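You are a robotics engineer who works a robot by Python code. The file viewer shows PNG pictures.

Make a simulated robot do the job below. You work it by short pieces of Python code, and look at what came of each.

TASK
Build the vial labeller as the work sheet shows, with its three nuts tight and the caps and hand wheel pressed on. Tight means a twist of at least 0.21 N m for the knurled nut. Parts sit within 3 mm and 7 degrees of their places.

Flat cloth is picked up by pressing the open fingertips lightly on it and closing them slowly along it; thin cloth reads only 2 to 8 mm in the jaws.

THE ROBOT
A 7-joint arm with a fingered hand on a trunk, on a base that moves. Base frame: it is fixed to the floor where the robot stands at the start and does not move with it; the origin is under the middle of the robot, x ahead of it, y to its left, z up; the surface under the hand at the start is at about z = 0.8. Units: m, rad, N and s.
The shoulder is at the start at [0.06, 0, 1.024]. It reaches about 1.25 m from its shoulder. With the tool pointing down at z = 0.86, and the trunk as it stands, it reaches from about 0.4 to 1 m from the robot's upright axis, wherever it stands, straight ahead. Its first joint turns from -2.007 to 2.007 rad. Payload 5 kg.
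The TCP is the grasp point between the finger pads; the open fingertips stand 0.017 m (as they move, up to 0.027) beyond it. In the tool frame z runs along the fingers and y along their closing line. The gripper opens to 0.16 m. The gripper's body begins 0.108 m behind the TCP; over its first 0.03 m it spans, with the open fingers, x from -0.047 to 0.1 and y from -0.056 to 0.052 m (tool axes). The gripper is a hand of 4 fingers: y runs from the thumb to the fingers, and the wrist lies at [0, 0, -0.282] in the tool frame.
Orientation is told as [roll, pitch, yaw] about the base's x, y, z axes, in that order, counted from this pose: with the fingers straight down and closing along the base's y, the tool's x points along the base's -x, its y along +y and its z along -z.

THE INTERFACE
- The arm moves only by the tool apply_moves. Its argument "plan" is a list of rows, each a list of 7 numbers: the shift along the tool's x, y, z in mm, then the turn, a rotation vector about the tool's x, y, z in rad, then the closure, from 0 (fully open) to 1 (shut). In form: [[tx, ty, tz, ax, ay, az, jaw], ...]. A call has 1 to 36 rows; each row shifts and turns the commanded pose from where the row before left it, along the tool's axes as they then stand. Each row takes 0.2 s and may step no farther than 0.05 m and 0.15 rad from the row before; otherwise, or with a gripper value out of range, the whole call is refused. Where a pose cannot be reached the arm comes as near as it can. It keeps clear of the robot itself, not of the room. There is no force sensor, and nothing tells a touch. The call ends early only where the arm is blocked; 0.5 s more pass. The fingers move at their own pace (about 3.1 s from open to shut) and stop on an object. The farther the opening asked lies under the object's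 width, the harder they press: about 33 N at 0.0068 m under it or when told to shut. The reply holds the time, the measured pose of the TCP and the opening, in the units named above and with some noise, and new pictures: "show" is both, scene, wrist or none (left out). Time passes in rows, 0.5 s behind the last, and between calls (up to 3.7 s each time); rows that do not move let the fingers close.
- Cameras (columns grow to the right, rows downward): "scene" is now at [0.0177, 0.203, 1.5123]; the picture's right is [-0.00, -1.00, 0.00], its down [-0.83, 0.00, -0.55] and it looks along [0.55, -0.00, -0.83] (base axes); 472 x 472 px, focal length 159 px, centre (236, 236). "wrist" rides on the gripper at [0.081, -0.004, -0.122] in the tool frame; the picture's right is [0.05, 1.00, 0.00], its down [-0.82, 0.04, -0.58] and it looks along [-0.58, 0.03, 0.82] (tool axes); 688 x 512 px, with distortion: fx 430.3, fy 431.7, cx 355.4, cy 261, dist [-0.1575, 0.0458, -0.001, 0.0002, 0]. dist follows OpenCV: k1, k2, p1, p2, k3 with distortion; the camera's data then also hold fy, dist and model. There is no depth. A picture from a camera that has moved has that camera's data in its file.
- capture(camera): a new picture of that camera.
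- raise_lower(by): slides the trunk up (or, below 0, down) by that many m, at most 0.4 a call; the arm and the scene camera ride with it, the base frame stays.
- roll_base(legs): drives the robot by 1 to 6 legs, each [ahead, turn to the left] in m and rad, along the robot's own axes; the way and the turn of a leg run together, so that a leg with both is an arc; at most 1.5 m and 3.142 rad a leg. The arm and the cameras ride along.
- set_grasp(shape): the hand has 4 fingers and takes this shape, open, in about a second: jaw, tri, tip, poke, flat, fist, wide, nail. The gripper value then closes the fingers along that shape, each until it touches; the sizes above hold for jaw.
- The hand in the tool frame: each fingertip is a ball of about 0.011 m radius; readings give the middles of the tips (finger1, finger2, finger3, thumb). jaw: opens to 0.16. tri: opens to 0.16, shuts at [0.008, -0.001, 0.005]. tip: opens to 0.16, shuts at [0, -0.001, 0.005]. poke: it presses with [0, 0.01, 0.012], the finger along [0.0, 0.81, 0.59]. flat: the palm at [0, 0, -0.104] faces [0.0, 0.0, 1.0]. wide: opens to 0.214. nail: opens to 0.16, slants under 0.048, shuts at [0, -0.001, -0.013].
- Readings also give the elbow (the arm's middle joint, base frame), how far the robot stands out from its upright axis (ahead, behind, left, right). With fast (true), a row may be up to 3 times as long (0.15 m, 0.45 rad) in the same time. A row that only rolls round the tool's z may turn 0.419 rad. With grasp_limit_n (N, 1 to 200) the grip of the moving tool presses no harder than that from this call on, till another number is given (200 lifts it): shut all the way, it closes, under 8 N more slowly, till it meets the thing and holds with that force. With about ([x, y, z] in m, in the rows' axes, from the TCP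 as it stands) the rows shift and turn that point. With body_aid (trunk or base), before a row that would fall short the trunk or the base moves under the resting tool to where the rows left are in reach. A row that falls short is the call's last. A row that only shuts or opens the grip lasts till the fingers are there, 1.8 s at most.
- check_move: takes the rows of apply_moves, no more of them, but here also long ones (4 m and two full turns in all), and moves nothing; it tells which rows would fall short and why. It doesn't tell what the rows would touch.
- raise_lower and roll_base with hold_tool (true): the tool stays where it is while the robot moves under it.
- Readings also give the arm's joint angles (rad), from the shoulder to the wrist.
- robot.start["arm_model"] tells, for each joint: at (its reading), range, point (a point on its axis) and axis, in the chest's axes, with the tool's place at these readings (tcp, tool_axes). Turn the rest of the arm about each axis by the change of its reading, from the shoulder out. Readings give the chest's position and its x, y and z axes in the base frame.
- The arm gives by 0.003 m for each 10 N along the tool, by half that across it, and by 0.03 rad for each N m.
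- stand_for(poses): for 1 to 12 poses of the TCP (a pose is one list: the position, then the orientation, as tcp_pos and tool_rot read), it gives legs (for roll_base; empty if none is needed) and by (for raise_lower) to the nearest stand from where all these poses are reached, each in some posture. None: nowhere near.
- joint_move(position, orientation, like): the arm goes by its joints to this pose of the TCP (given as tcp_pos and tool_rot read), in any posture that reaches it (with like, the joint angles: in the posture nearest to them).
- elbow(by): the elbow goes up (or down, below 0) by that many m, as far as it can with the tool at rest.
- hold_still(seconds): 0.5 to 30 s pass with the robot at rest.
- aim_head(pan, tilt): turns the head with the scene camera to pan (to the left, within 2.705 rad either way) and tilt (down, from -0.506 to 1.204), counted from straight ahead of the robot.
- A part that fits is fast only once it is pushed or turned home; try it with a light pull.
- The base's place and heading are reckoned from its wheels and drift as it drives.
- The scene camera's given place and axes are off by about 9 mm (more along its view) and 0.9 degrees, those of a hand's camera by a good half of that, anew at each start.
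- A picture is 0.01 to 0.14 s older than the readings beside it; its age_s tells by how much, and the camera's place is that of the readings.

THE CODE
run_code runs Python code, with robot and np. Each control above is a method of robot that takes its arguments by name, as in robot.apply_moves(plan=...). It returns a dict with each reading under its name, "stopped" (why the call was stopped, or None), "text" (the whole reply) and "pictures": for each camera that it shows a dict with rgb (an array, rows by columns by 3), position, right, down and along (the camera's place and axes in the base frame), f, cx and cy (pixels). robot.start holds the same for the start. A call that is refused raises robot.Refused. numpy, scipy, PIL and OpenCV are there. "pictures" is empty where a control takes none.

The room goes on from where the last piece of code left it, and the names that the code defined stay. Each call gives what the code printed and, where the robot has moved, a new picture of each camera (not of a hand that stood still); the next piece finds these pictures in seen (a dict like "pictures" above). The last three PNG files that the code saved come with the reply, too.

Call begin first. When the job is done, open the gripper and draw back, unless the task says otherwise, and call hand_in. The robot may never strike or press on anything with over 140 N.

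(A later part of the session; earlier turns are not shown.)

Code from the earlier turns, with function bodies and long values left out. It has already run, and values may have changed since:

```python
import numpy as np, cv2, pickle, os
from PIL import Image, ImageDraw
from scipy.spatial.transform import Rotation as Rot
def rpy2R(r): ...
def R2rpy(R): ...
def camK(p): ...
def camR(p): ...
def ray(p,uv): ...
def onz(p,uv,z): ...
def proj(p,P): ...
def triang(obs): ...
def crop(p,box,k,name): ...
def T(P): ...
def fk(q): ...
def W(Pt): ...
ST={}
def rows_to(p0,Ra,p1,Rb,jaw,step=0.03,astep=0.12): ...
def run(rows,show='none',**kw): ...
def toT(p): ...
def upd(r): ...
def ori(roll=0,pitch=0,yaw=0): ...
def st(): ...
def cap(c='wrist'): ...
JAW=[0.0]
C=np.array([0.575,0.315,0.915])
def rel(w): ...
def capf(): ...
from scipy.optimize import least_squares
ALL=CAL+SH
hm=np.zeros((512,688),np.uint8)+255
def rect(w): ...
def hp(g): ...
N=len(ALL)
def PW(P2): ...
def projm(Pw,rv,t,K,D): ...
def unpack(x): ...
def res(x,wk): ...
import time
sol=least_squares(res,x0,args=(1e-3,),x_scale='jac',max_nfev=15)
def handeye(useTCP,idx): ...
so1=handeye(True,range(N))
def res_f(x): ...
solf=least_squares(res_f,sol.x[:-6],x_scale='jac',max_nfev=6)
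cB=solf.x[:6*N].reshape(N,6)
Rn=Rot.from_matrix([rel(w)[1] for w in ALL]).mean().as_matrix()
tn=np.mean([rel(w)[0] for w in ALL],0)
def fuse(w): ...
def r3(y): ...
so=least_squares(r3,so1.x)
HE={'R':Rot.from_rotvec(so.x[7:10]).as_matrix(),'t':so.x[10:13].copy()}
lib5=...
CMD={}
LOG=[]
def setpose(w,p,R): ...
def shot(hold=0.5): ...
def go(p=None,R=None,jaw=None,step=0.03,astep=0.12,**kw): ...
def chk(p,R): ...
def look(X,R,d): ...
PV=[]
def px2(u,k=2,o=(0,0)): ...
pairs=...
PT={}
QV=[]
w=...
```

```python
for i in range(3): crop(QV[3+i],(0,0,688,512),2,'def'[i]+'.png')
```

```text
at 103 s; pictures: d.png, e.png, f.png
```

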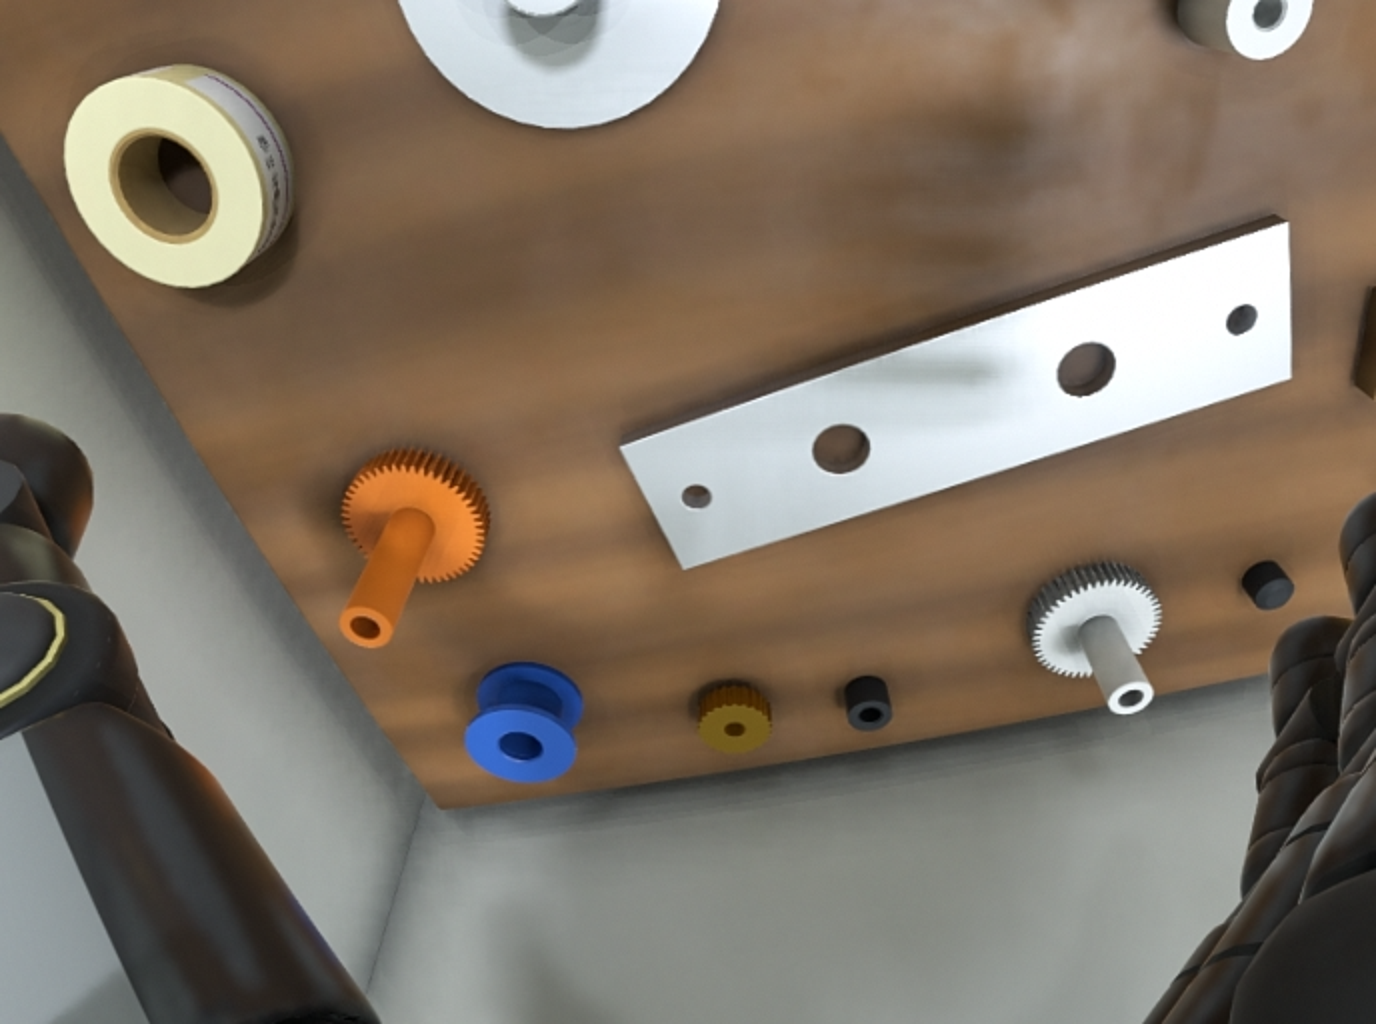

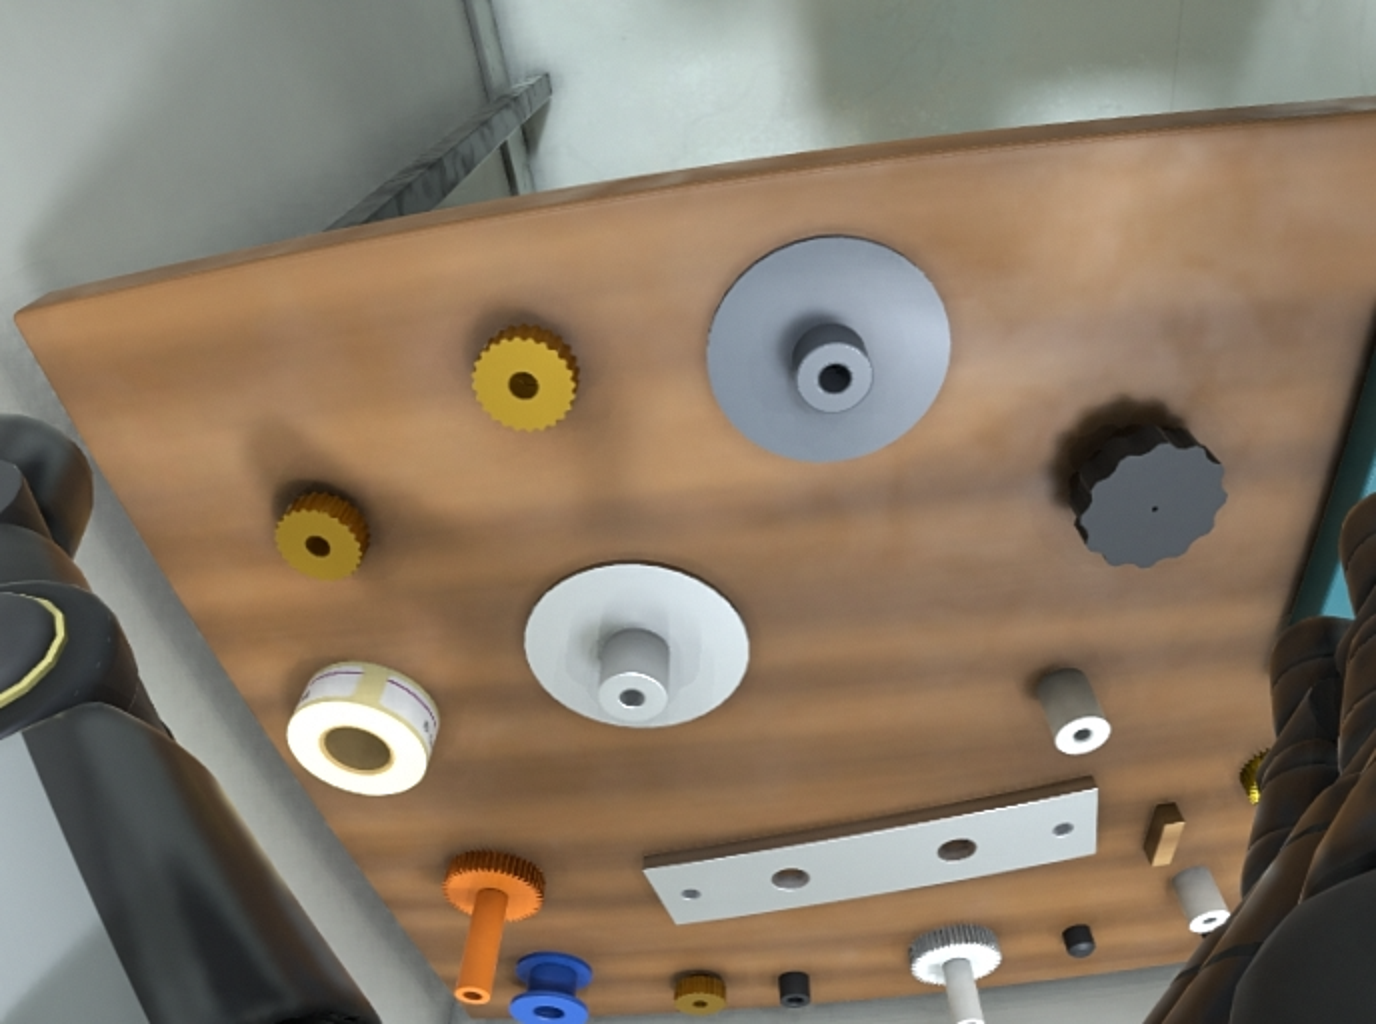

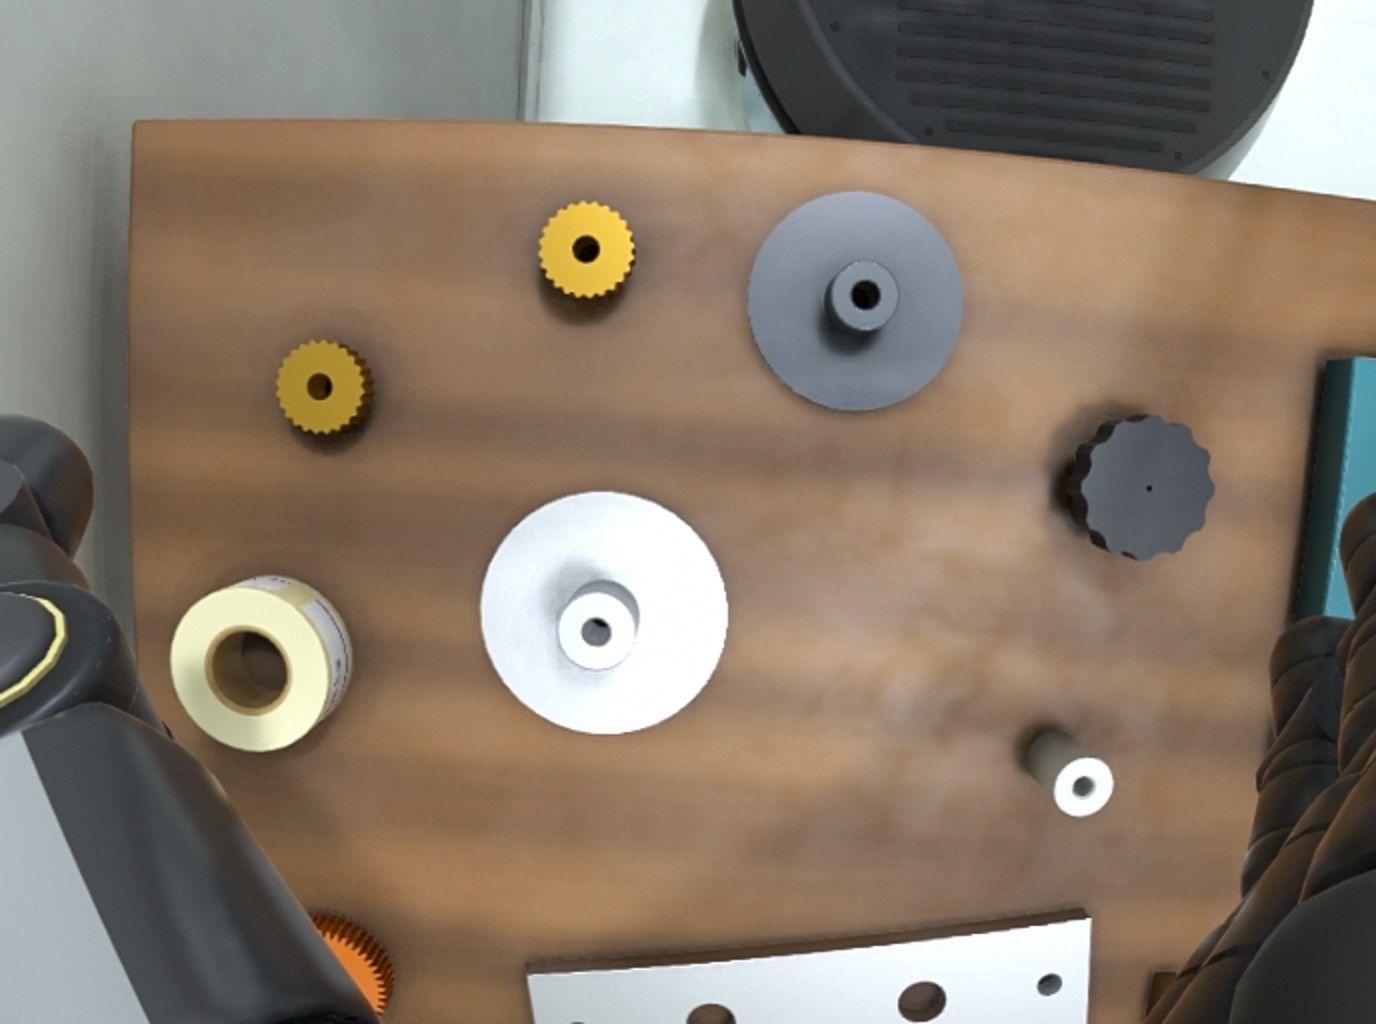

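```python
cl=dict(
yel={0:(546,380),1:(620,354),2:(1333,440)},wr1={0:(995,405),1:(1058,363)},wr2={0:(492,635),1:(539,648),2:(1251,687),4:(1210,920)},
wr3={0:(88,120),1:(232,75),2:(1096,182),3:(1270,12),4:(1083,734),5:(1083,786)},red={0:(899,624),1:(978,628)},
cap1={0:(687,657),1:(746,697)},cap2={0:(681,740),1:(735,816)},cap3={0:(370,678),1:(388,733),2:(1071,769),3:(1273,594)},
sp1={0:(579,719),1:(622,782)},sp2={2:(645,808),3:(871,714),4:(795,1000)},nut1={2:(500,789),3:(735,729),4:(700,1003)},
nut2={4:(523,385),5:(586,249)},nut3={4:(317,545),5:(319,386)},blue={2:(269,736),3:(521,745),4:(548,1012)},
org={2:(167,486),3:(365,627),4:(472,995)},wht={2:(914,820),3:(1130,697)},roll={2:(175,47),3:(163,185),4:(357,749),5:(249,670)},
d1={4:(632,697),5:(596,632)},d2={4:(835,378),5:(865,295)},wheel={4:(1155,509),5:(1149,488)},
h1={2:(534,502),3:(696,496),4:(690,894)},h2={2:(681,491),3:(841,448),4:(790,878)},h3={0:(99,420),1:(155,405),2:(918,473),3:(1086,369),4:(957,849),5:(922,1000)},h4={0:(232,408),1:(296,390),2:(1060,463),3:(1241,319),4:(1063,829),5:(1049,984)},
b1={2:(478,429),3:(620,447),4:(643,869),5:(527,976)},b2={2:(500,582),3:(683,570),4:(678,924)},b3={0:(305,476),1:(359,470),2:(1100,534),3:(1291,378)},b4={0:(249,323),1:(331,298),2:(1106,382),3:(1288,222),4:(1097,788),5:(1091,918)},
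stA={0:(390,424),1:(456,404)},stB={0:(405,518),1:(458,517)},stC={0:(811,446),1:(880,427)},stD={0:(801,539),1:(870,539)},tBR={3:(441,809),4:(469,1019)},tFR={4:(14,318),5:(134,122)},shBR={0:(1124,356),1:(1166,338)},shBack={0:(972,764),1:(1058,849)})
for n,o in cl.items():
    X,e=triang([(QV[i],px2(u)) for i,u in o.items()]);PT[n]=X;print(n,X,np.abs(e).max())
print(onz(QV[3],px2((424,795)),0.8))
```

```text
yel [ 0.5048 -0.0801  0.8101] 0.6
wr1 [0.4987 0.0485 0.8234] 0.3
wr2 [ 0.5941 -0.1016  0.8256] 1.1
wr3 [ 0.4301 -0.1902  0.8251] 2.2
red [0.583  0.0361 0.8223] 0.1
cap1 [ 0.6178 -0.0347  0.8065] 0.3
cap2 [ 0.6662 -0.0354  0.8058] 0.1
cap3 [ 0.6374 -0.158   0.8094] 2.0
sp1 [ 0.6511 -0.076   0.8102] 0.3
sp2 [ 0.6546 -0.3193  0.8156] 0.5
nut1 [ 0.6497 -0.3732  0.8156] 0.5
nut2 [ 0.263  -0.3624  0.8161] 0.3
nut3 [ 0.3081 -0.447   0.8162] 0.3
blue [ 0.6277 -0.4547  0.8264] 0.3
org [ 0.5284 -0.4575  0.8626] 0.5
wht [ 0.6332 -0.2299  0.849 ] 0.1
roll [ 0.4021 -0.471   0.8218] 1.3
d1 [ 0.3808 -0.3541  0.8273] 0.1
d2 [ 0.2733 -0.2748  0.8178] 0.1
wheel [ 0.3286 -0.1781  0.8235] 0.5
h1 [ 0.5421 -0.3608  0.8092] 0.6
h2 [ 0.536  -0.3114  0.8086] 0.5
h3 [ 0.5262 -0.2318  0.8074] 1.5
h4 [ 0.5199 -0.1823  0.8077] 1.2
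b1 [ 0.5183 -0.3796  0.8081] 1.2
b2 [ 0.5713 -0.3728  0.8087] 0.9
b3 [ 0.5448 -0.1631  0.8071] 1.4
b4 [ 0.4915 -0.1698  0.8074] 1.7
stA [ 0.5227 -0.1303  0.8083] 0.9
stB [ 0.5589 -0.1309  0.8077] 0.3
stC [0.5228 0.     0.8104] 0.2
stD [0.5592 0.001  0.8089] 0.1
tBR [ 0.6947 -0.5303  0.7991] 0.9
tFR [ 0.2186 -0.5241  0.8009] 0.3
shBR [0.4891 0.0925 0.8043] 0.3
shBack [0.6825 0.0915 0.8013] 0.0
[ 0.6812 -0.5315  0.8   ]
at 103 s; pictures: none, as the robot has not moved
```

```python
lib6=r'''
from scipy.optimize import least_squares
from scipy.ndimage import map_coordinates, gaussian_filter
KF=np.array([430.3,431.7,354.9,260.5]);DF=np.array([-0.1575,0.0458,-0.001,0.0002])
def pj(Pw,Rc,t):
    c=(np.asarray(Pw)-t)@Rc;x=c[...,0]/c[...,2];y=c[...,1]/c[...,2];r2=x*x+y*y;f=1+DF[0]*r2+DF[1]*r2*r2
    return np.stack([KF[0]*(x*f+2*DF[2]*x*y+DF[3]*(r2+2*x*x))+KF[2],KF[1]*(y*f+DF[2]*(r2+2*y*y)+2*DF[3]*x*y)+KF[3]],-1)
def campose(p,R): return R@HE['R'],p+R@HE['t']
def fimg(w):
    if 'F' not in w: w['F']=gaussian_filter(w['rgb'].astype(np.float32),(0.6,0.6,0))
    return w['F']
def edges(w,uv,nv,rng=3.0,thr=6,mask=None):
    F=fimg(w);s=np.arange(-rng-1,rng+1.01,0.25)
    Q=uv[:,None,:]+s[None,:,None]*nv[:,None,:]
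    pr=np.stack([map_coordinates(F[...,c],[Q[...,1],Q[...,0]],order=1,mode='nearest') for c in range(3)],-1)
    g=np.linalg.norm(pr[:,4:]-pr[:,:-4],axis=2);sg=s[2:-2]
    g=gaussian_filter(g,(0,1.0))
    k=np.argmax(g*np.exp(-0.5*(sg/(rng*1.2))**2),1);i=np.arange(len(k))
    for _ in range(3):
        k=np.clip(k,1,len(sg)-2);k=k+np.where(g[i,k+1]>g[i,k],1,np.where(g[i,k-1]>g[i,k],-1,0))
    ok=(k>0)&(k<len(sg)-1);k=np.clip(k,1,len(sg)-2)
    a,b,c=g[i,k-1],g[i,k],g[i,k+1];d=sg[k]+0.25*np.clip(0.5*(a-c)/(a-2*b+c-1e-9),-1,1)
    ok&=(b>thr)&(uv[:,0]>4)&(uv[:,0]<683)&(uv[:,1]>4)&(uv[:,1]<507)
    if mask is not None: ok&=mask[np.clip(uv[:,1].astype(int),0,511),np.clip(uv[:,0].astype(int),0,687)]>0
    return uv+d[:,None]*nv,ok,b
def circ(c,r,a,ax=None):
    P=np.stack([np.cos(a),np.sin(a),0*a],-1)*r
    return np.asarray(c)+(P if ax is None else P@ax.T)
def normals(f,Rc,t):
    uv=pj(f(0),Rc,t);d=pj(f(1e-4),Rc,t)-uv;d/=np.linalg.norm(d,axis=1,keepdims=True)+1e-12
    return uv,np.c_[-d[:,1],d[:,0]]
def overlay(w,curves,box=None,k=2,name='a.png',pts=None,gamma=1.0):
    box=box or (0,0,688,512);a=(255*(w['rgb']/255.)**gamma).astype(np.uint8)
    im=Image.fromarray(a).crop(box);im=im.resize((int(im.width*k),int(im.height*k)),Image.BICUBIC);d=ImageDraw.Draw(im);Rc,t=campose(w['P'],w['Rt'])
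    for P in curves:
        for u in (pj(np.atleast_2d(P),Rc,t)+0.5-box[:2])*k: d.ellipse([u[0]-1,u[1]-1,u[0]+0.5,u[1]+0.5],fill=(255,0,255))
    if pts is not None:
        for u in (np.array(pts)+0.5-box[:2])*k: d.ellipse([u[0]-1,u[1]-1,u[0]+0.5,u[1]+0.5],fill=(0,255,0))
    if name: im.save(name)
    return im
A48=np.arange(48)*2*np.pi/48
'''
open('lib6.py','w').write(lib6);exec(lib6)
# first: point BA with pose priors on the clicks
VW=PV+QV
pobs=[]
for n,(a,b) in pairs.items(): pobs+= [(n,0,px2(a)),(n,1,px2(b))]
for n,o in cl.items(): pobs+=[(n,6+i,px2(u)) for i,u in o.items()]
pobs+=[('cBR',6,px2((446,151))),('cBR',7,px2((555,117))),('pO',6,px2((1193,21))),('cFR',11,px2((1358,358))),('wheel',5,(105,151)),('d2',5,(34,78)),('wr3',5,(91,259)),('red',5,(288,479)),('yel',5,(193,359)),('wr1',5,(311,411)),('sp',5,(531.5,398)),('cFL',5,(662,197)),('cFR',5,(176,104)),('cBL',5,(574,421)),('cBR',5,(170,292)),('red',0,px2((635,905))),('wr2',0,px2((363,898))),('sp1',0,px2((437,931)))]
names=sorted(set(o[0] for o in pobs))
def vpose(w,e): return w['P0']+e[:3]*1e-3,Rot.from_rotvec(e[3:]*1e-3).as_matrix()@w['R0']
def rp(x):
    E=x[:6*len(VW)].reshape(-1,6);X=dict(zip(names,x[6*len(VW):].reshape(-1,3)));cs=[campose(*vpose(w,e)) for w,e in zip(VW,E)]
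    return np.r_[np.concatenate([(pj(X[n],*cs[i])-u)/0.3 for n,i,u in pobs]),(E/[.45,.45,.45,.8,.8,.8]).ravel()]
so=least_squares(rp,np.r_[np.zeros(6*len(VW)),np.concatenate([PT[n] for n in names])],x_scale='jac')
print(so.x[:72].reshape(-1,6).round(2),np.std(so.fun))
for n,X in zip(names,so.x[72:].reshape(-1,3)): PT[n]=X;print(n,X,end='; ')
for w,e in zip(VW,so.x[:72].reshape(-1,6)): setpose(w,*vpose(w,e));w['E']=e.copy()
```

```text
[[-0.08 -0.24 -0.14  0.43  0.7   0.06]
 [ 0.35 -0.03  0.78 -1.19 -0.59  0.39]
 [ 0.    0.    0.   -0.    0.    0.  ]
 [ 0.   -0.    0.    0.    0.    0.  ]
 [-0.   -0.    0.   -0.   -0.   -0.  ]
 [ 1.06 -0.1  -0.39  0.    0.16  0.05]
 [-0.    0.04  1.05 -0.15  0.2  -0.19]
 [-0.31  0.32 -0.23  0.6  -0.35  0.76]
 [ 0.37  0.28 -0.02  0.23 -0.02 -0.66]
 [-0.86  0.37 -0.54 -0.54 -0.16  0.18]
 [-0.69 -0.24 -0.83 -0.28  0.56  0.37]
 [ 0.17 -0.41  0.32 -0.09 -0.3  -0.13]] 0.8973146174428871
b1 [ 0.5188 -0.38    0.8066]; b2 [ 0.5722 -0.3731  0.8066]; b3 [ 0.5447 -0.163   0.8071]; b4 [ 0.4915 -0.1698  0.8069]; bBL [0.3658 0.0897 0.8384]; bBR [0.3655 0.0235 0.8385]; bFL [0.3274 0.0898 0.8393]; bFR [0.328  0.0236 0.839 ]; blue [ 0.6291 -0.4555  0.8243]; cBL [0.4401 0.2363 0.8186]; cBR [ 0.4389 -0.1004  0.8181]; cFL [0.2823 0.2368 0.8186]; cFR [ 0.2809 -0.0997  0.8176]; cap1 [ 0.6159 -0.0346  0.8095]; cap2 [ 0.6636 -0.0353  0.8091]; cap3 [ 0.6373 -0.1578  0.8095]; d1 [ 0.3817 -0.3548  0.8248]; d2 [ 0.2733 -0.2749  0.8161]; gL [0.3111 0.1312 0.8752]; gM [0.3427 0.0754 0.8752]; gR [0.3426 0.0375 0.8749]; h1 [ 0.5427 -0.361   0.8072]; h2 [ 0.5365 -0.3113  0.8066]; h3 [ 0.5262 -0.2318  0.807 ]; h4 [ 0.52   -0.1823  0.8072]; nut1 [ 0.6513 -0.3736  0.8134]; nut2 [ 0.2628 -0.363   0.8141]; nut3 [ 0.3083 -0.4483  0.814 ]; org [ 0.5289 -0.4582  0.8609]; pO [0.3956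 0.056  0.8581]; pW [ 0.3949 -0.0234  0.8587]; pY [0.3956 0.0162 0.8301]; red [0.5814 0.0354 0.8257]; roll [ 0.4019 -0.4715  0.8207]; sL [0.3958 0.1058 0.8546]; sR [ 0.3952 -0.0732  0.8542]; shBR [0.4887 0.0919 0.8062]; shBack [0.6797 0.0902 0.8045]; sp [0.3867 0.1857 0.8934]; sp1 [ 0.6502 -0.0757  0.8113]; sp2 [ 0.6562 -0.3193  0.8134]; stA [ 0.5221 -0.1296  0.8105]; stB [ 0.5578 -0.13    0.8102]; stC [ 0.5222 -0.0001  0.8125]; stD [0.5581 0.0008 0.8113]; tBR [ 0.6953 -0.5307  0.7974]; tFR [ 0.2182 -0.5258  0.799 ]; wheel [ 0.3292 -0.1764  0.8196]; wht [ 0.6361 -0.2283  0.8454]; wr1 [0.4981 0.0479 0.8256]; wr2 [ 0.5945 -0.1014  0.825 ]; wr3 [ 0.4299 -0.1903  0.8249]; yel [ 0.505  -0.0799  0.8105];
at 103 s; pictures: none, as the robot has not moved
```

```python
hmw=cv2.erode(hm,np.ones((9,9),np.uint8))
def radial(c,views,rmax=0.03):
    rs=np.arange(0.0005,rmax,0.0001);acc=[]
    for w in views:
        Rc,t=campose(w['P'],w['Rt']);uv=pj(np.array([circ(c,r,A48) for r in rs]),Rc,t);u0=pj(c,Rc,t)
        if not(10<u0[0]<678 and 10<u0[1]<502) or hmw[int(u0[1]),int(u0[0])]==0 or (c-t)@Rc[:,2]>0.36: continue
        F=fimg(w);pr=np.stack([map_coordinates(F[...,k],[uv[...,1],uv[...,0]],order=1,mode='nearest') for k in range(3)],-1)
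        acc.append(np.median(np.linalg.norm(pr[4:]-pr[:-4],axis=2),1))
    g=np.mean(acc,0);r=rs[2:-2];pk=[i for i in range(1,len(g)-1) if g[i]>g[i-1] and g[i]>=g[i+1] and g[i]>0.15*g.max()]
    return len(acc),[(round(r[i]*2000,1),int(g[i])) for i in pk]
for n in 'sR pW pY pO sL sp gR gM gL'.split(): print(n,radial(PT[n],PV,0.006))
for n in 'yel wr1 wr2 wr3 red cap1 cap2 cap3 sp1 sp2 nut1 nut2 nut3 blue org wht roll d1 d2 wheel h1 h2 h3 h4'.split(): print(n,radial(PT[n],VW,0.03))
for n,z in [('d1',0.802),('d2',0.802),('org',0.811),('wht',0.811)]: print(n,z,radial(np.r_[PT[n][:2],z],VW,0.05))
```

```text
sR (6, [(np.float64(2.8), 8), (np.float64(4.0), 14), (np.float64(5.8), 16)])
pW (6, [(np.float64(4.4), 21), (np.float64(5.2), 22)])
pY (6, [(np.float64(5.2), 31)])
pO (6, [(np.float64(4.6), 31), (np.float64(5.2), 31)])
sL (6, [(np.float64(6.2), 29)])
sp (6, [(np.float64(5.8), 32), (np.float64(6.2), 32)])
gR (6, [(np.float64(3.2), 42)])
gM (6, [(np.float64(3.2), 44)])
gL (6, [(np.float64(3.0), 41)])
yel (5, [(np.float64(8.8), 48), (np.float64(30.0), 17), (np.float64(30.4), 17), (np.float64(31.4), 16), (np.float64(32.4), 18), (np.float64(33.0), 19), (np.float64(33.6), 19)])
wr1 (8, [(np.float64(7.0), 42), (np.float64(7.4), 41), (np.float64(21.4), 41)])
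wr2 (2, [(np.float64(7.0), 34), (np.float64(7.4), 34), (np.float64(21.4), 51)])
wr3 (5, [(np.float64(7.2), 63), (np.float64(20.8), 54), (np.float64(21.6), 57)])
red (2, [(np.float64(17.2), 33), (np.float64(39.4), 12)])
cap1 (2, [(np.float64(10.8), 2), (np.float64(11.2), 2), (np.float64(12.0), 2), (np.float64(13.2), 4), (np.float64(15.2), 9), (np.float64(16.8), 12)])
cap2 (2, [(np.float64(1.8), 1), (np.float64(7.6), 2), (np.float64(8.4), 2), (np.float64(9.2), 1), (np.float64(9.6), 2), (np.float64(10.6), 2), (np.float64(13.4), 5), (np.float64(14.0), 5), (np.float64(14.8), 6), (np.float64(15.4), 6), (np.float64(17.0), 11)])
cap3 (3, [(np.float64(16.2), 13)])
sp1 (2, [(np.float64(9.2), 15), (np.float64(9.8), 15), (np.float64(17.8), 7), (np.float64(19.2), 7), (np.float64(19.6), 6)])
sp2 (2, [(np.float64(8.6), 16), (np.float64(17.2), 7), (np.float64(17.6), 7), (np.float64(18.2), 7), (np.float64(19.2), 7)])
nut1 (2, [(np.float64(8.6), 18), (np.float64(28.6), 7), (np.float64(29.0), 7)])
nut2 (2, [(np.float64(8.4), 66), (np.float64(28.8), 28)])
nut3 (2, [(np.float64(8.4), 40), (np.float64(29.2), 20)])
blue (2, [(np.float64(17.2), 21), (np.float64(17.6), 21), (np.float64(45.4), 13)])
org (2, [(np.float64(9.0), 41), (np.float64(15.8), 21)])
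wht (2, [(np.float64(8.4), 59), (np.float64(8.8), 57), (np.float64(15.2), 34), (np.float64(16.8), 49)])
roll (4, [(np.float64(26.2), 31), (np.float64(27.2), 35), (np.float64(29.2), 22), (np.float64(30.6), 28), (np.float64(31.6), 26), (np.float64(56.0), 42), (np.float64(56.6), 42)])
d1 (2, [(np.float64(9.2), 57), (np.float64(23.8), 18), (np.float64(25.4), 11)])
d2 (3, [(np.float64(9.4), 46), (np.float64(20.8), 15)])
wheel (4, [(np.float64(2.2), 9), (np.float64(46.0), 5), (np.float64(46.4), 5), (np.float64(47.4), 6), (np.float64(47.8), 6), (np.float64(50.8), 2), (np.float64(52.0), 1)])
h1 (2, [(np.float64(9.6), 57)])
h2 (2, [(np.float64(18.6), 59)])
h3 (4, [(np.float64(18.8), 72)])
h4 (5, [(np.float64(9.8), 68)])
d1 0.802 (2, [(np.float64(24.2), 12), (np.float64(25.4), 16), (np.float64(84.2), 58)])
d2 0.802 (2, [(np.float64(3.0), 7), (np.float64(4.2), 9), (np.float64(7.4), 3), (np.float64(8.2), 3), (np.float64(8.8), 3), (np.float64(15.2), 12), (np.float64(15.8), 13), (np.float64(16.6), 13), (np.float64(17.4), 9), (np.float64(18.8), 3), (np.float64(19.8), 2), (np.float64(22.4), 8), (np.float64(23.6), 5), (np.float64(25.2), 3), (np.float64(26.0), 4), (np.float64(26.4), 4), (np.float64(26.8), 4), (np.float64(27.2), 5), (np.float64(27.6), 5), (np.float64(28.8), 4), (np.float64(29.4), 4), (np.float64(29.8), 4), (np.float64(30.6), 4), (np.float64(31.4), 3), (np.float64(32.4), 2), (np.float64(34.0), 2), (np.float64(71.8), 18)])
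org 0.811 (2, [(np.float64(9.2), 2), (np.float64(10.4), 2), (np.float64(11.4), 2), (np.float64(12.4), 2), (np.float64(13.0), 2), (np.float64(14.2), 2), (np.float64(15.2), 2), (np.float64(16.8), 6), (np.float64(19.6), 2), (np.float64(20.6), 2), (np.float64(21.8), 2), (np.float64(22.2), 2), (np.float64(22.8), 2), (np.float64(44.8), 10), (np.float64(45.6), 11), (np.float64(46.4), 11), (np.float64(47.6), 12), (np.float64(48.4), 12), (np.float64(50.2), 8), (np.float64(53.6), 2), (np.float64(54.8), 2), (np.float64(55.4), 2), (np.float64(55.8), 2), (np.float64(56.2), 2), (np.float64(58.0), 3), (np.float64(58.8), 2), (np.float64(60.2), 2), (np.float64(60.8), 2), (np.float64(62.8), 1)])
wht 0.811 (3, [(np.float64(15.8), 8), (np.float64(16.4), 8), (np.float64(17.0), 7), (np.float64(18.6), 5), (np.float64(19.2), 5), (np.float64(19.8), 4), (np.float64(46.4), 17), (np.float64(49.4), 30)])
at 103 s; pictures: none, as the robot has not moved
```

```python
CI={}  # name: [x,y,z,r...]
for n,ds in dict(sR=[6],pW=[5.2],pY=[5.2],pO=[5.2],sL=[6],sp=[6],gR=[3.2],gM=[3.2],gL=[3.2],yel=[8.8],wr1=[7.2,21.4],wr2=[7.2,21.4],wr3=[7.2,21.4],red=[17.2,39.6],sp1=[9.2],sp2=[9.0],nut1=[8.4],nut2=[8.4],nut3=[8.4],blue=[17.4,45.4],org=[9,16],wht=[8.8,16],roll=[56.4],d1=[9.2,24],d2=[9.2,21],h1=[9.8],h2=[18.8],h3=[18.8],h4=[9.8]).items():
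    CI[n]=np.r_[PT[n],np.array(ds)/2000]
CI['d1f']=np.r_[PT['d1'][:2],0.802,0.042];CI['d2f']=np.r_[PT['d2'][:2],0.802,0.036]
CI['bossS']=np.r_[PT['sp'][:2],0.839,0.016];CI['bossG']=np.r_[PT['gL'][:2],0.839,0.012]
RE={'plate':np.array([0.3605,0.0683,0.8185,-0.004,0.079,0.1683]),'block':np.array([0.3467,0.0566,0.8388,0.0,0.019,0.033]),'bridge':np.array([0.5318,-0.2715,0.8068,0.128,0.027,0.106])}
def rectpts(v,s,side):
    c,sn=np.cos(v[3]),np.sin(v[3]);a=np.where(side==0,-1,np.where(side==1,1,s))*v[4];b=np.where(side==2,-1,np.where(side==3,1,s))*v[5]
    return np.stack([v[0]+c*a-sn*b,v[1]+sn*a+c*b,v[2]+0*a],-1)
def collect(w,rng,mask):
    Rc,t=campose(w['P'],w['Rt']);out=[]
    for n,v in CI.items():
        if not 0.05<(v[:3]-t)@Rc[:,2]<0.38 or np.linalg.norm(((v[:3]-t)@Rc)[:2])/((v[:3]-t)@Rc[:,2])>1.15: continue
        for j in range(3,len(v)):
            A=A48[::3] if v[j]<0.006 else A48[::2]
            uv,nv=normals(lambda d:circ(v[:3],v[j],A+d),Rc,t);q,ok,g=edges(w,uv,nv,rng if v[j]>0.004 else min(rng,1.5),8,mask)
            if ok.mean()>0.5: out.append(('c',n,j,A[ok],q[ok],nv[ok]))
    for n,v in RE.items():
        s=np.tile(np.linspace(-0.95,0.95,20 if n!='block' else 8),4);side=np.repeat(np.arange(4),len(s)//4)
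        Pw=rectpts(v,s,side);cc=(Pw-t)@Rc
        uv,nv=normals(lambda d:rectpts(v,s+d,side),Rc,t);q,ok,g=edges(w,uv,nv,rng,8,mask);ok&=(cc[:,2]>0.05)&(cc[:,2]<0.4)&(np.linalg.norm(cc[:,:2],axis=1)<1.2*cc[:,2])
        if ok.sum()>4: out.append(('r',n,side[ok],s[ok],q[ok],nv[ok]))
    return out
def BA(VW,rng):
    ob=[collect(w,rng,hmw) for w in VW];keys=[(CI,n) for n in CI]+[(RE,n) for n in RE]
    x0=np.r_[np.concatenate([w.get('E',np.zeros(6)) for w in VW]),np.concatenate([d[n] for d,n in keys])*1000];nv=6*len(VW)
    def un(x):
        o=nv;V={}
        for d,n in keys: V[n]=x[o:o+len(d[n])]/1000;o+=len(d[n])
        return x[:nv].reshape(-1,6),V
    def f(x):
        E,V=un(x);out=[]
        for w,e,o in zip(VW,E,ob):
            Pw=np.concatenate([circ(V[n][:3],V[n][j],a) if k=='c' else rectpts(V[n],a,j) for k,n,j,a,q,nn_ in o])
            r=((pj(Pw,*campose(*vpose(w,e)))-np.concatenate([z[4] for z in o]))*np.concatenate([z[5] for z in o])).sum(1)/0.3
            out.append(r/(1+(r/1.5)**2)**0.25*0.5)
        return np.r_[np.concatenate(out),(E/[.45,.45,.45,.8,.8,.8]).ravel(),(x[nv:]-x0[nv:])/3]
    so=least_squares(f,x0,max_nfev=6);E,V=un(so.x)
    for d,n in keys: d[n]=V[n]
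    for w,e in zip(VW,E): w['E']=e.copy();setpose(w,*vpose(w,e))
    print(len(so.fun),np.std(so.fun),np.median(np.abs(so.fun)));return ob
t0=time.time()
for rng in (2.5,1.5,1.2): ob=BA(VW,rng)
print(time.time()-t0);print(np.array([w['E'] for w in VW]).round(2))
for n,v in CI.items(): print(n,(v[:3]*1000).round(1),(v[3:]*2000).round(1))
print(RE)
overlay(VW[0],[circ(v[:3],r,A48) for v in CI.values() for r in v[3:]],name='a.png',pts=np.concatenate([z[4] for z in ob[0]]));
```

```text
4015 0.44636484064924903 0.2522098942588049
4256 0.40308134856246414 0.23695717222518903
4239 0.37936376866687277 0.2309329410479689
39.28283500671387
[[-0.69 -0.48 -0.35  0.16 -0.17 -0.11]
 [ 0.26 -0.42  1.1  -0.83 -0.4  -0.51]
 [ 0.49  0.38 -0.05  0.36 -0.03 -0.8 ]
 [ 0.42  0.36 -0.55  0.77  0.04  0.7 ]
 [ 0.22  0.56  0.35 -0.33 -0.78  0.54]
 [ 0.5  -0.04  0.01  0.39  0.24  0.61]
 [-0.24 -0.41  0.94 -0.59  0.15  0.44]
 [-0.32  0.17 -0.31 -0.12  0.18 -0.09]
 [ 0.16  0.16 -0.06  0.05 -0.48 -0.38]
 [-0.76  0.41 -0.51 -0.37  0.81 -0.26]
 [-0.29 -0.23 -0.77 -0.34  0.64  0.03]
 [ 0.24 -0.45  0.21 -0.35 -0.21  0.72]]
sR [394.7 -74.  853.8] [5.9]
pW [394.9 -24.  857.4] [5.3]
pY [395.1  15.9 829.9] [5.3]
pO [395.4  55.8 857.3] [5.2]
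sL [395.8 105.8 853.7] [6.]
sp [386.4 185.8 893.7] [6.1]
gR [342.4  37.2 874.4] [3.4]
gM [342.6  75.1 874.4] [3.4]
gL [310.9 131.2 874.3] [3.5]
yel [504.9 -80.2 810.7] [8.8]
wr1 [498.3  47.5 825.6] [ 7.  21.2]
wr2 [ 594.2 -101.7  825.5] [ 7.9 21.1]
wr3 [ 429.9 -190.7  825.4] [ 7.1 21.2]
red [581.7  35.4 825.4] [17.3 40. ]
sp1 [649.1 -75.8 812.7] [9.]
sp2 [ 657.1 -319.4  812.9] [9.1]
nut1 [ 650.5 -373.6  814. ] [8.4]
nut2 [ 263.  -363.   814.7] [8.5]
nut3 [ 308.6 -448.   814.7] [8.5]
blue [ 628.9 -455.5  824.9] [17.4 44.1]
org [ 528.6 -457.8  861.5] [ 8.9 16.1]
wht [ 636.5 -228.1  845.4] [ 8.8 16.1]
roll [ 402.3 -471.6  821.2] [56.1]
d1 [ 381.3 -354.6  825.6] [ 9.  24.1]
d2 [ 273.3 -275.2  816.4] [ 9.2 21. ]
h1 [ 542.9 -361.   807.1] [9.5]
h2 [ 536.5 -311.3  806.9] [18.4]
h3 [ 526.2 -232.   807.3] [18.5]
h4 [ 519.8 -182.4  807.4] [9.8]
d1f [ 381.6 -354.8  802.6] [83.9]
d2f [ 273.3 -275.1  802.8] [71.7]
bossS [386.2 185.6 836.3] [31.]
bossG [311.1 131.3 838.9] [22.8]
{'plate': array([ 0.3609,  0.068 ,  0.817 , -0.0062,  0.0793,  0.1696]), 'block': array([ 0.3465,  0.0561,  0.8383, -0.0017,  0.0192,  0.0325]), 'bridge': array([ 0.5313, -0.2717,  0.8072,  0.1273,  0.0269,  0.1059])}
at 103 s; pictures: a.png
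```

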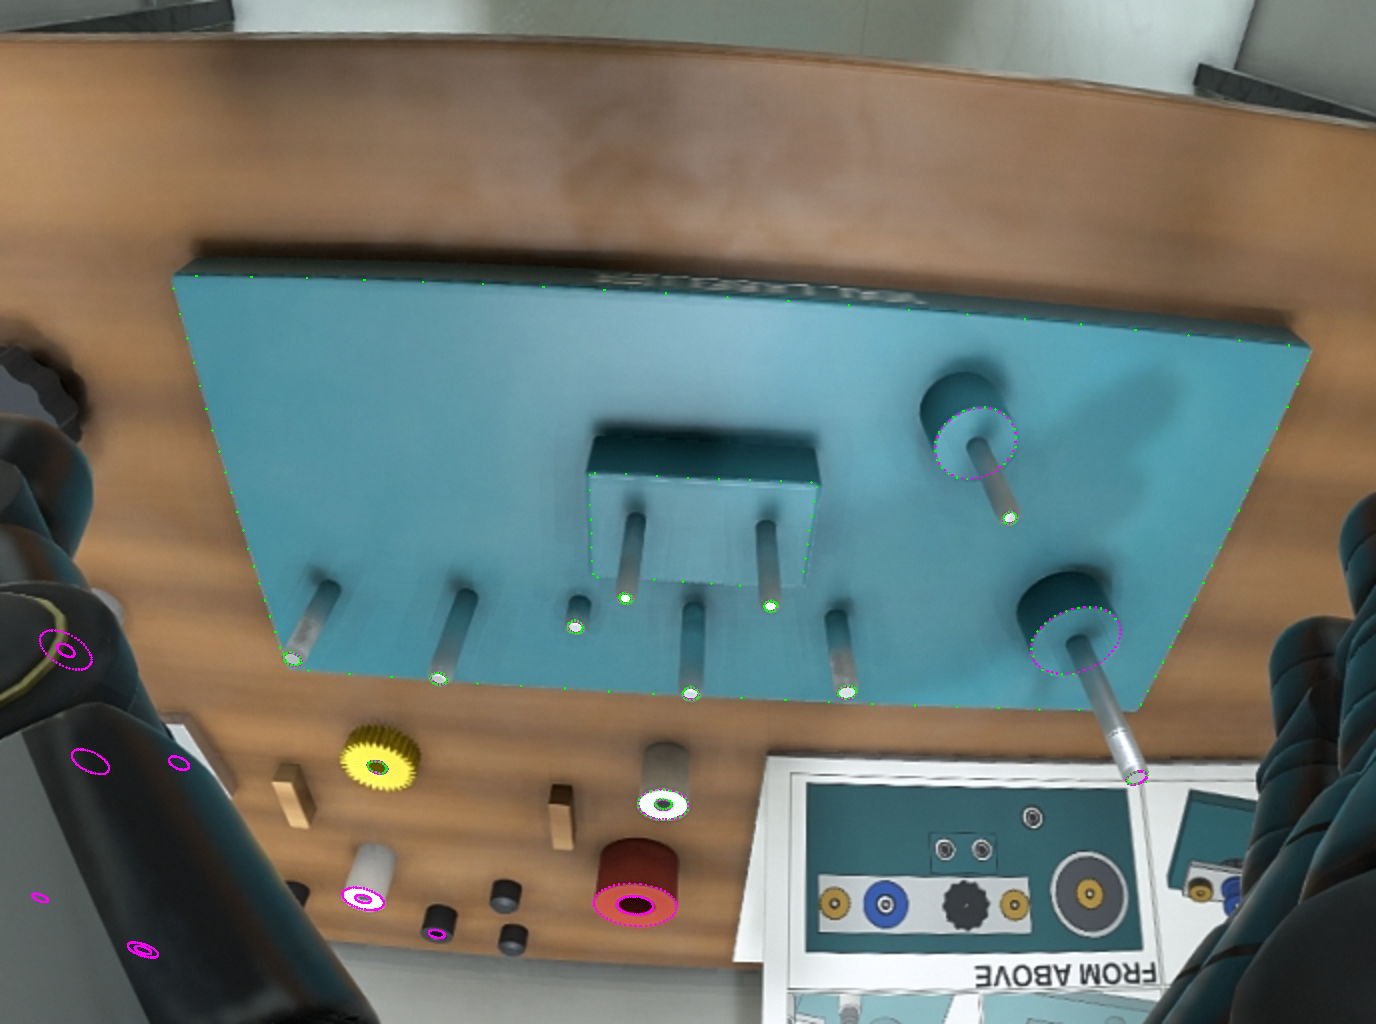

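```python
pickle.dump(dict(CI=CI,RE=RE,PT=PT,HE=HE),open('model.pkl','wb'))
go([0.33,-0.15,0.97],ori())
upd(robot.aim_head(pan=-0.45,tilt=0.8))
HS={}
for shp in ['tip','nail','tri','jaw']:
    upd(robot.set_grasp(shape=shp));JAW[0]=0;HS[shp]=[]
    for j in [0,0.5,0.7,0.8,0.9,0.97]:
        go(jaw=j);w=shot(0.8);w['sc']=cap('scene');w['j']=j;HS[shp].append(w);print(shp,j,w['gap'],(w['tips']*1000).round(1).tolist(),w['e'][:3].round(1))
Image.fromarray(np.vstack([np.hstack([cv2.resize(HS[s_][i]['rgb'],(430,320),interpolation=cv2.INTER_AREA) for i in (1,2,3,4)]) for s_ in HS])).save('a.png')
```

```text
tip 0 0.1599 [[29.6, 121.5, -11.8], [-0.6, 91.3, 5.6], [-29.6, 121.6, -11.8], [-0.6, -92.5, 3.8]] [-1.1  0.6 -0.2]
tip 0.5 0.0808 [[30.4, 125.3, -14.7], [0.9, 50.4, 6.0], [-30.3, 124.9, -15.5], [0.5, -53.1, 4.2]] [-1.1  0.6 -0.2]
tip 0.7 0.0476 [[29.7, 125.1, -14.8], [0.3, 32.9, 5.2], [-30.3, 125.0, -15.0], [-0.2, -35.5, 3.3]] [-1.1  0.6 -0.2]
tip 0.8 0.0325 [[30.7, 124.7, -14.5], [-0.4, 26.9, 6.2], [-30.0, 124.1, -13.9], [0.8, -28.9, 4.1]] [-1.1  0.6 -0.2]
tip 0.9 0.0166 [[30.3, 125.1, -15.1], [-0.3, 17.9, 6.1], [-29.7, 124.8, -14.9], [-0.1, -21.1, 4.1]] [-1.1  0.6 -0.2]
tip 0.97 0.0042 [[29.7, 125.1, -15.7], [0.6, 12.2, 5.9], [-29.7, 124.3, -14.6], [-0.3, -14.9, 3.9]] [-1.1  0.6 -0.2]
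nail 0 0.1601 [[29.7, 125.1, -15.7], [-0.4, 89.3, 7.0], [-29.7, 124.3, -14.6], [-0.2, -92.6, 4.0]] [-1.1  0.6 -0.2]
nail 0.5 0.0805 [[29.8, 124.3, -14.6], [0.6, 50.0, 7.3], [-30.1, 124.3, -15.2], [0.1, -52.5, 4.8]] [-1.1  0.6 -0.2]
nail 0.7 0.048 [[29.4, 124.0, -14.5], [0.5, 34.4, -12.7], [-30.8, 123.6, -14.2], [0.4, -36.8, -14.3]] [-1.1  0.6 -0.2]
nail 0.8 0.0318 [[30.2, 122.5, -12.7], [0.0, 25.6, -12.0], [-29.8, 123.3, -13.4], [-0.4, -28.9, -13.5]] [-1.1  0.6 -0.2]
nail 0.9 0.0159 [[30.5, 124.3, -15.7], [0.1, 17.2, -12.2], [-29.9, 123.0, -15.3], [0.0, -20.5, -13.6]] [-1.1  0.6 -0.2]
nail 0.97 0.0046 [[30.9, 123.5, -13.2], [0.0, 12.7, -12.6], [-29.4, 122.6, -13.1], [-0.2, -15.6, -13.5]] [-1.1  0.6 -0.2]
tri 0 0.1597 [[30.2, 90.0, 6.2], [0.3, 90.3, 6.1], [-29.4, 122.6, -13.1], [-0.5, -92.8, 3.7]] [-1.1  0.6 -0.2]
tri 0.5 0.0805 [[30.0, 49.9, 5.7], [0.4, 50.4, 7.8], [-30.6, 119.0, -8.4], [-0.7, -53.2, 5.1]] [-1.1  0.6 -0.2]
tri 0.7 0.0483 [[30.0, 33.9, 6.5], [0.1, 34.1, 6.8], [-29.5, 122.6, -11.8], [1.1, -36.1, 3.9]] [-1.1  0.6 -0.2]
tri 0.8 0.0312 [[29.9, 26.6, 5.9], [-0.3, 26.2, 5.6], [-30.3, 125.2, -14.4], [0.1, -28.3, 4.4]] [-1.1  0.6 -0.2]
tri 0.9 0.0159 [[29.9, 17.5, 5.1], [-0.1, 17.4, 6.4], [-30.4, 122.0, -12.6], [0.1, -21.1, 4.0]] [-1.1  0.6 -0.2]
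tri 0.97 0.0053 [[29.5, 13.3, 5.7], [-0.1, 12.6, 5.9], [-29.9, 124.9, -15.5], [0.1, -15.1, 4.4]] [-1.1  0.6 -0.2]
jaw 0 0.1589 [[30.3, 89.9, 6.1], [-0.1, 91.3, 6.1], [-30.4, 90.8, 5.8], [0.0, -91.9, 3.8]] [-1.1  0.6 -0.2]
jaw 0.5 0.0797 [[30.3, 49.7, 6.2], [-0.1, 51.0, 5.6], [-29.7, 51.0, 5.4], [0.3, -52.2, 4.6]] [-1.1  0.6 -0.2]
jaw 0.7 0.0459 [[30.0, 34.1, 6.0], [0.6, 35.6, 6.4], [-29.9, 34.4, 6.2], [0.4, -36.5, 4.1]] [-1.1  0.6 -0.2]
jaw 0.8 0.0334 [[30.2, 26.4, 6.8], [0.0, 27.8, 6.4], [-30.2, 26.8, 6.0], [-0.1, -28.4, 5.0]] [-1.1  0.6 -0.2]
jaw 0.9 0.0157 [[29.8, 18.3, 5.7], [0.2, 17.9, 6.4], [-30.3, 18.0, 5.6], [0.1, -19.7, 3.0]] [-1.1  0.6 -0.2]
jaw 0.97 0.005 [[30.1, 12.0, 6.4], [-0.1, 13.2, 6.1], [-29.6, 13.0, 6.6], [0.4, -15.4, 3.8]] [-1.1  0.6 -0.2]
at 162 s; pictures: scene, wrist, a.png
```

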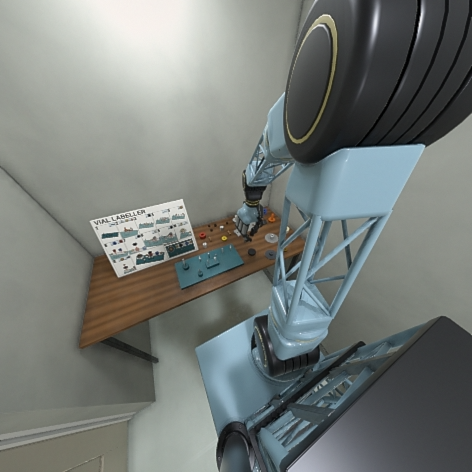

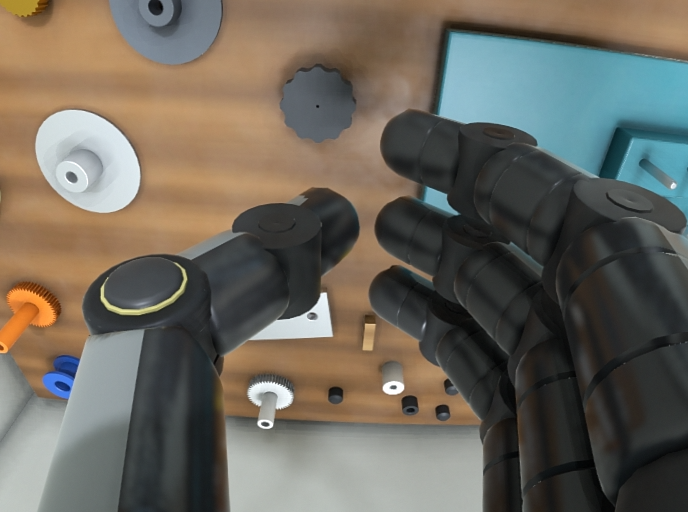

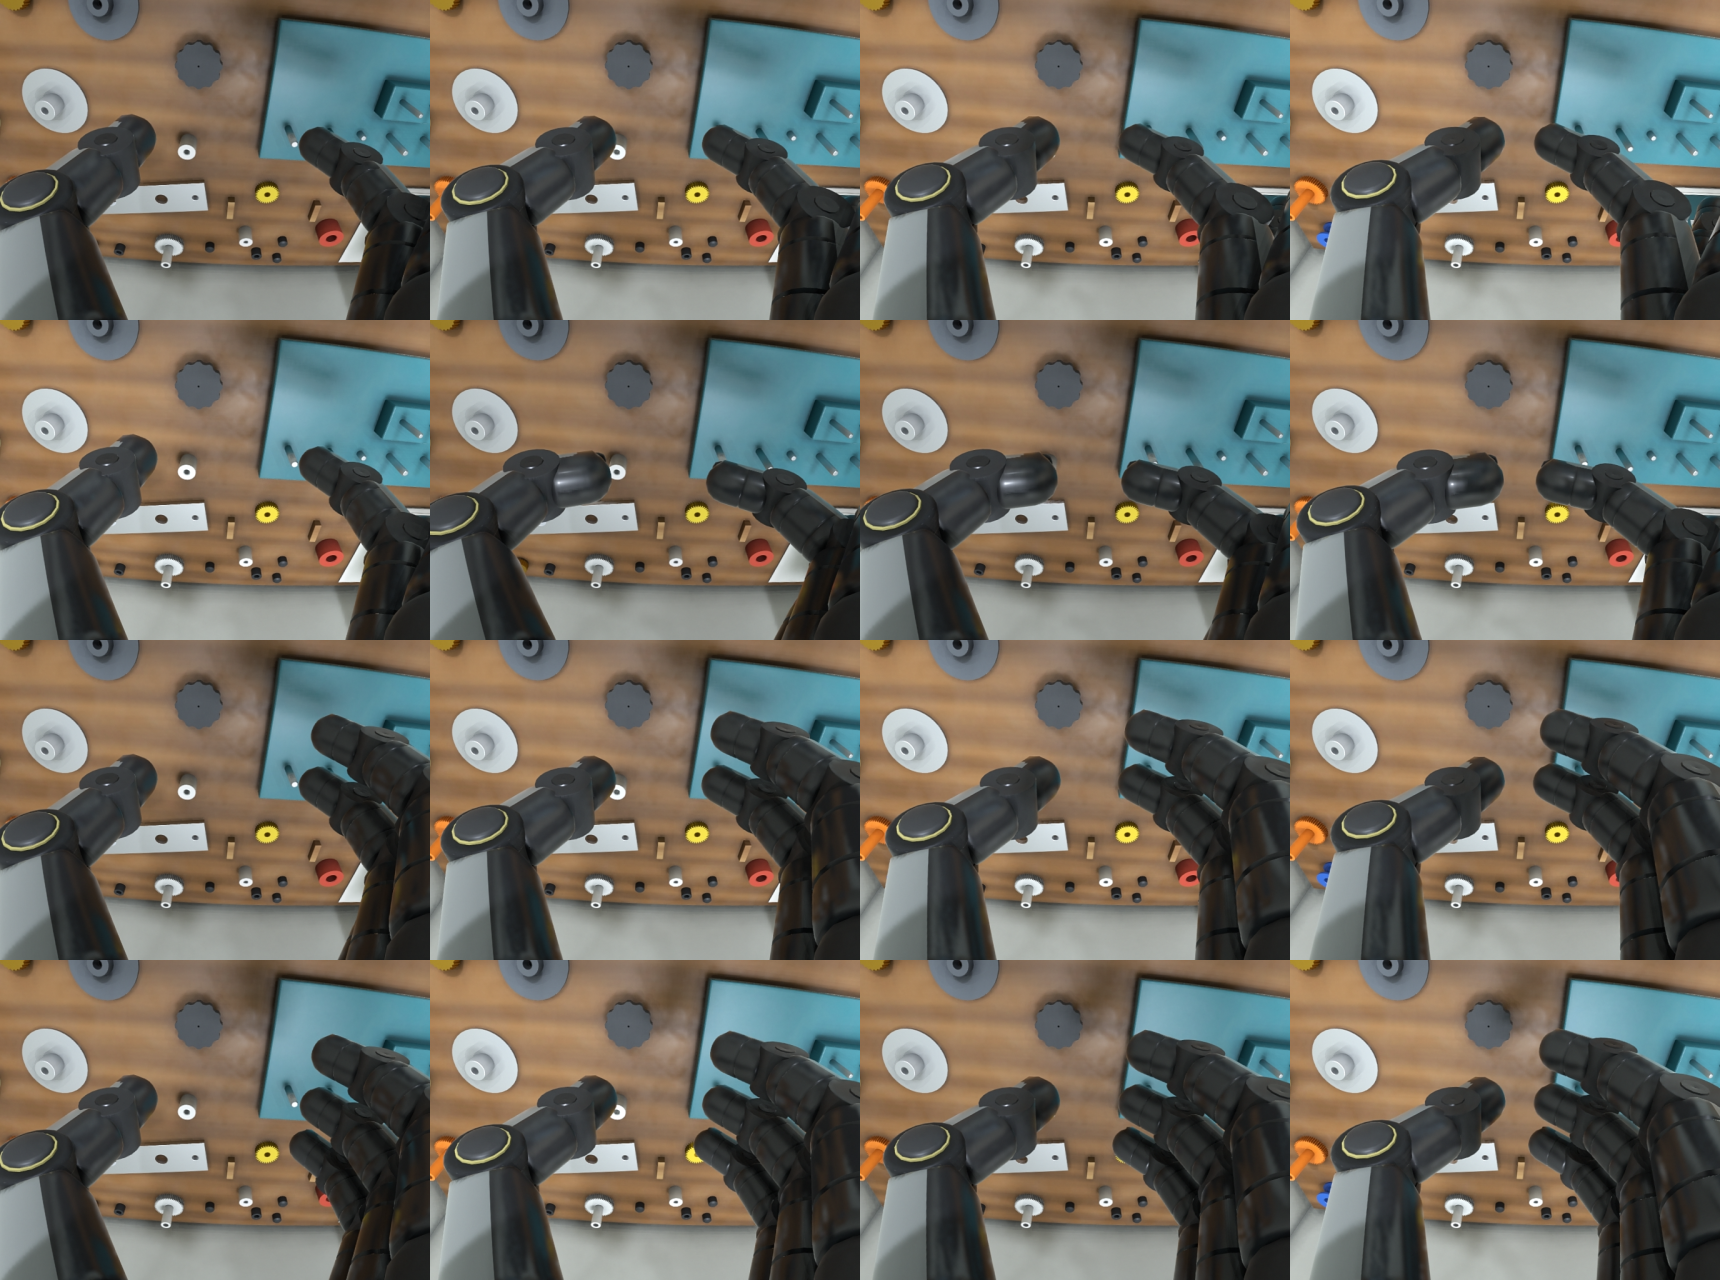

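```python
hc=cap('scene')['position'];print(hc, ST['r']['joint angles'])
for yw in [-3,-2.5,-2,1.0,1.4,1.7]:
    print(yw,robot.check_move(plan=[[0,0,0,0,0,-yw,0.9]])['text'].split('\nfingertips')[0][:300])
for p,R in [((0.12,0.2,1.42),ori(0,0,0)),((0.12,0.2,1.36),ori(0,0.2,0)),((0.1,0.25,1.35),ori(1.2,0,0)),((0.08,0.25,1.40),ori(0,0.4,0)@Rot.from_rotvec([-1.3,0,0]).as_matrix())]:
    print(p,R[:,0],R[:,2],chk(p,R)[:300])
crop(HS['nail'][3],(200,150,520,330),4,'a.png');crop(HS['tip'][3],(0,100,688,512),2,'b.png')
```

```text
[-0.1521  0.1625  1.5283] [0.241, 0.086, -0.098, 2.192, 0.019, 0.862, -1.918]
-3 every row is in reach
-2.5 every row is in reach
-2 every row is in reach
1.0 every row is in reach
1.4 would fall short: row 1 (row 1: the arm would meet the robot's body; short by 0.0 m and 0.279 rad; another posture of the arm reaches the last pose; with body_aid the robot looks for a place from which the rows are in reach)
1.7 would fall short: row 1 (row 1: the arm would meet the robot's body; short by 0.0 m and 0.559 rad; another posture of the arm reaches the last pose; with body_aid the robot looks for a place from which the rows are in reach)
(0.12, 0.2, 1.42) [-1.  0.  0.] [ 0.  0. -1.] would fall short: row 3, 4, 5, 6, 7 (row 3: the arm would meet the robot's body; short by 0.076 m and 0.0 rad; another posture of the arm reaches the last pose; with body_aid the robot looks for a place from which the rows are in reach)
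(0.12, 0.2, 1.36) [-0.9801  0.      0.1987] [-0.1987  0.     -0.9801] would fall short: row 3, 4, 5, 6 (row 3: the arm would meet the robot's body; short by 0.069 m and 0.017 rad; the last pose is in reach with the trunk moved by 0.1 m; with body_aid the robot looks for a place from which the rows are in reach)
(0.1, 0.25, 1.35) [-1.  0.  0.] [ 0.      0.932  -0.3624] would fall short: row 3, 4, 5, 6 (row 3: the arm would meet the robot's body; short by 0.072 m and 0.157 rad; the last pose is in reach with the trunk moved by 0.1 m; with body_aid the robot looks for a place from which the rows are in reach)
(0.08, 0.25, 1.4) [-0.9211  0.      0.3894] [-0.1042  0.9636 -0.2464] would fall short: row 4, 5, 6, 7 (row 4: the arm would meet the robot's body; short by 0.08 m and 0.175 rad; the last pose is in reach with the trunk moved by 0.05 m; with body_aid the robot looks for a place from which the rows are in reach)
at 162 s; pictures: scene, wrist, a.png, b.png
```

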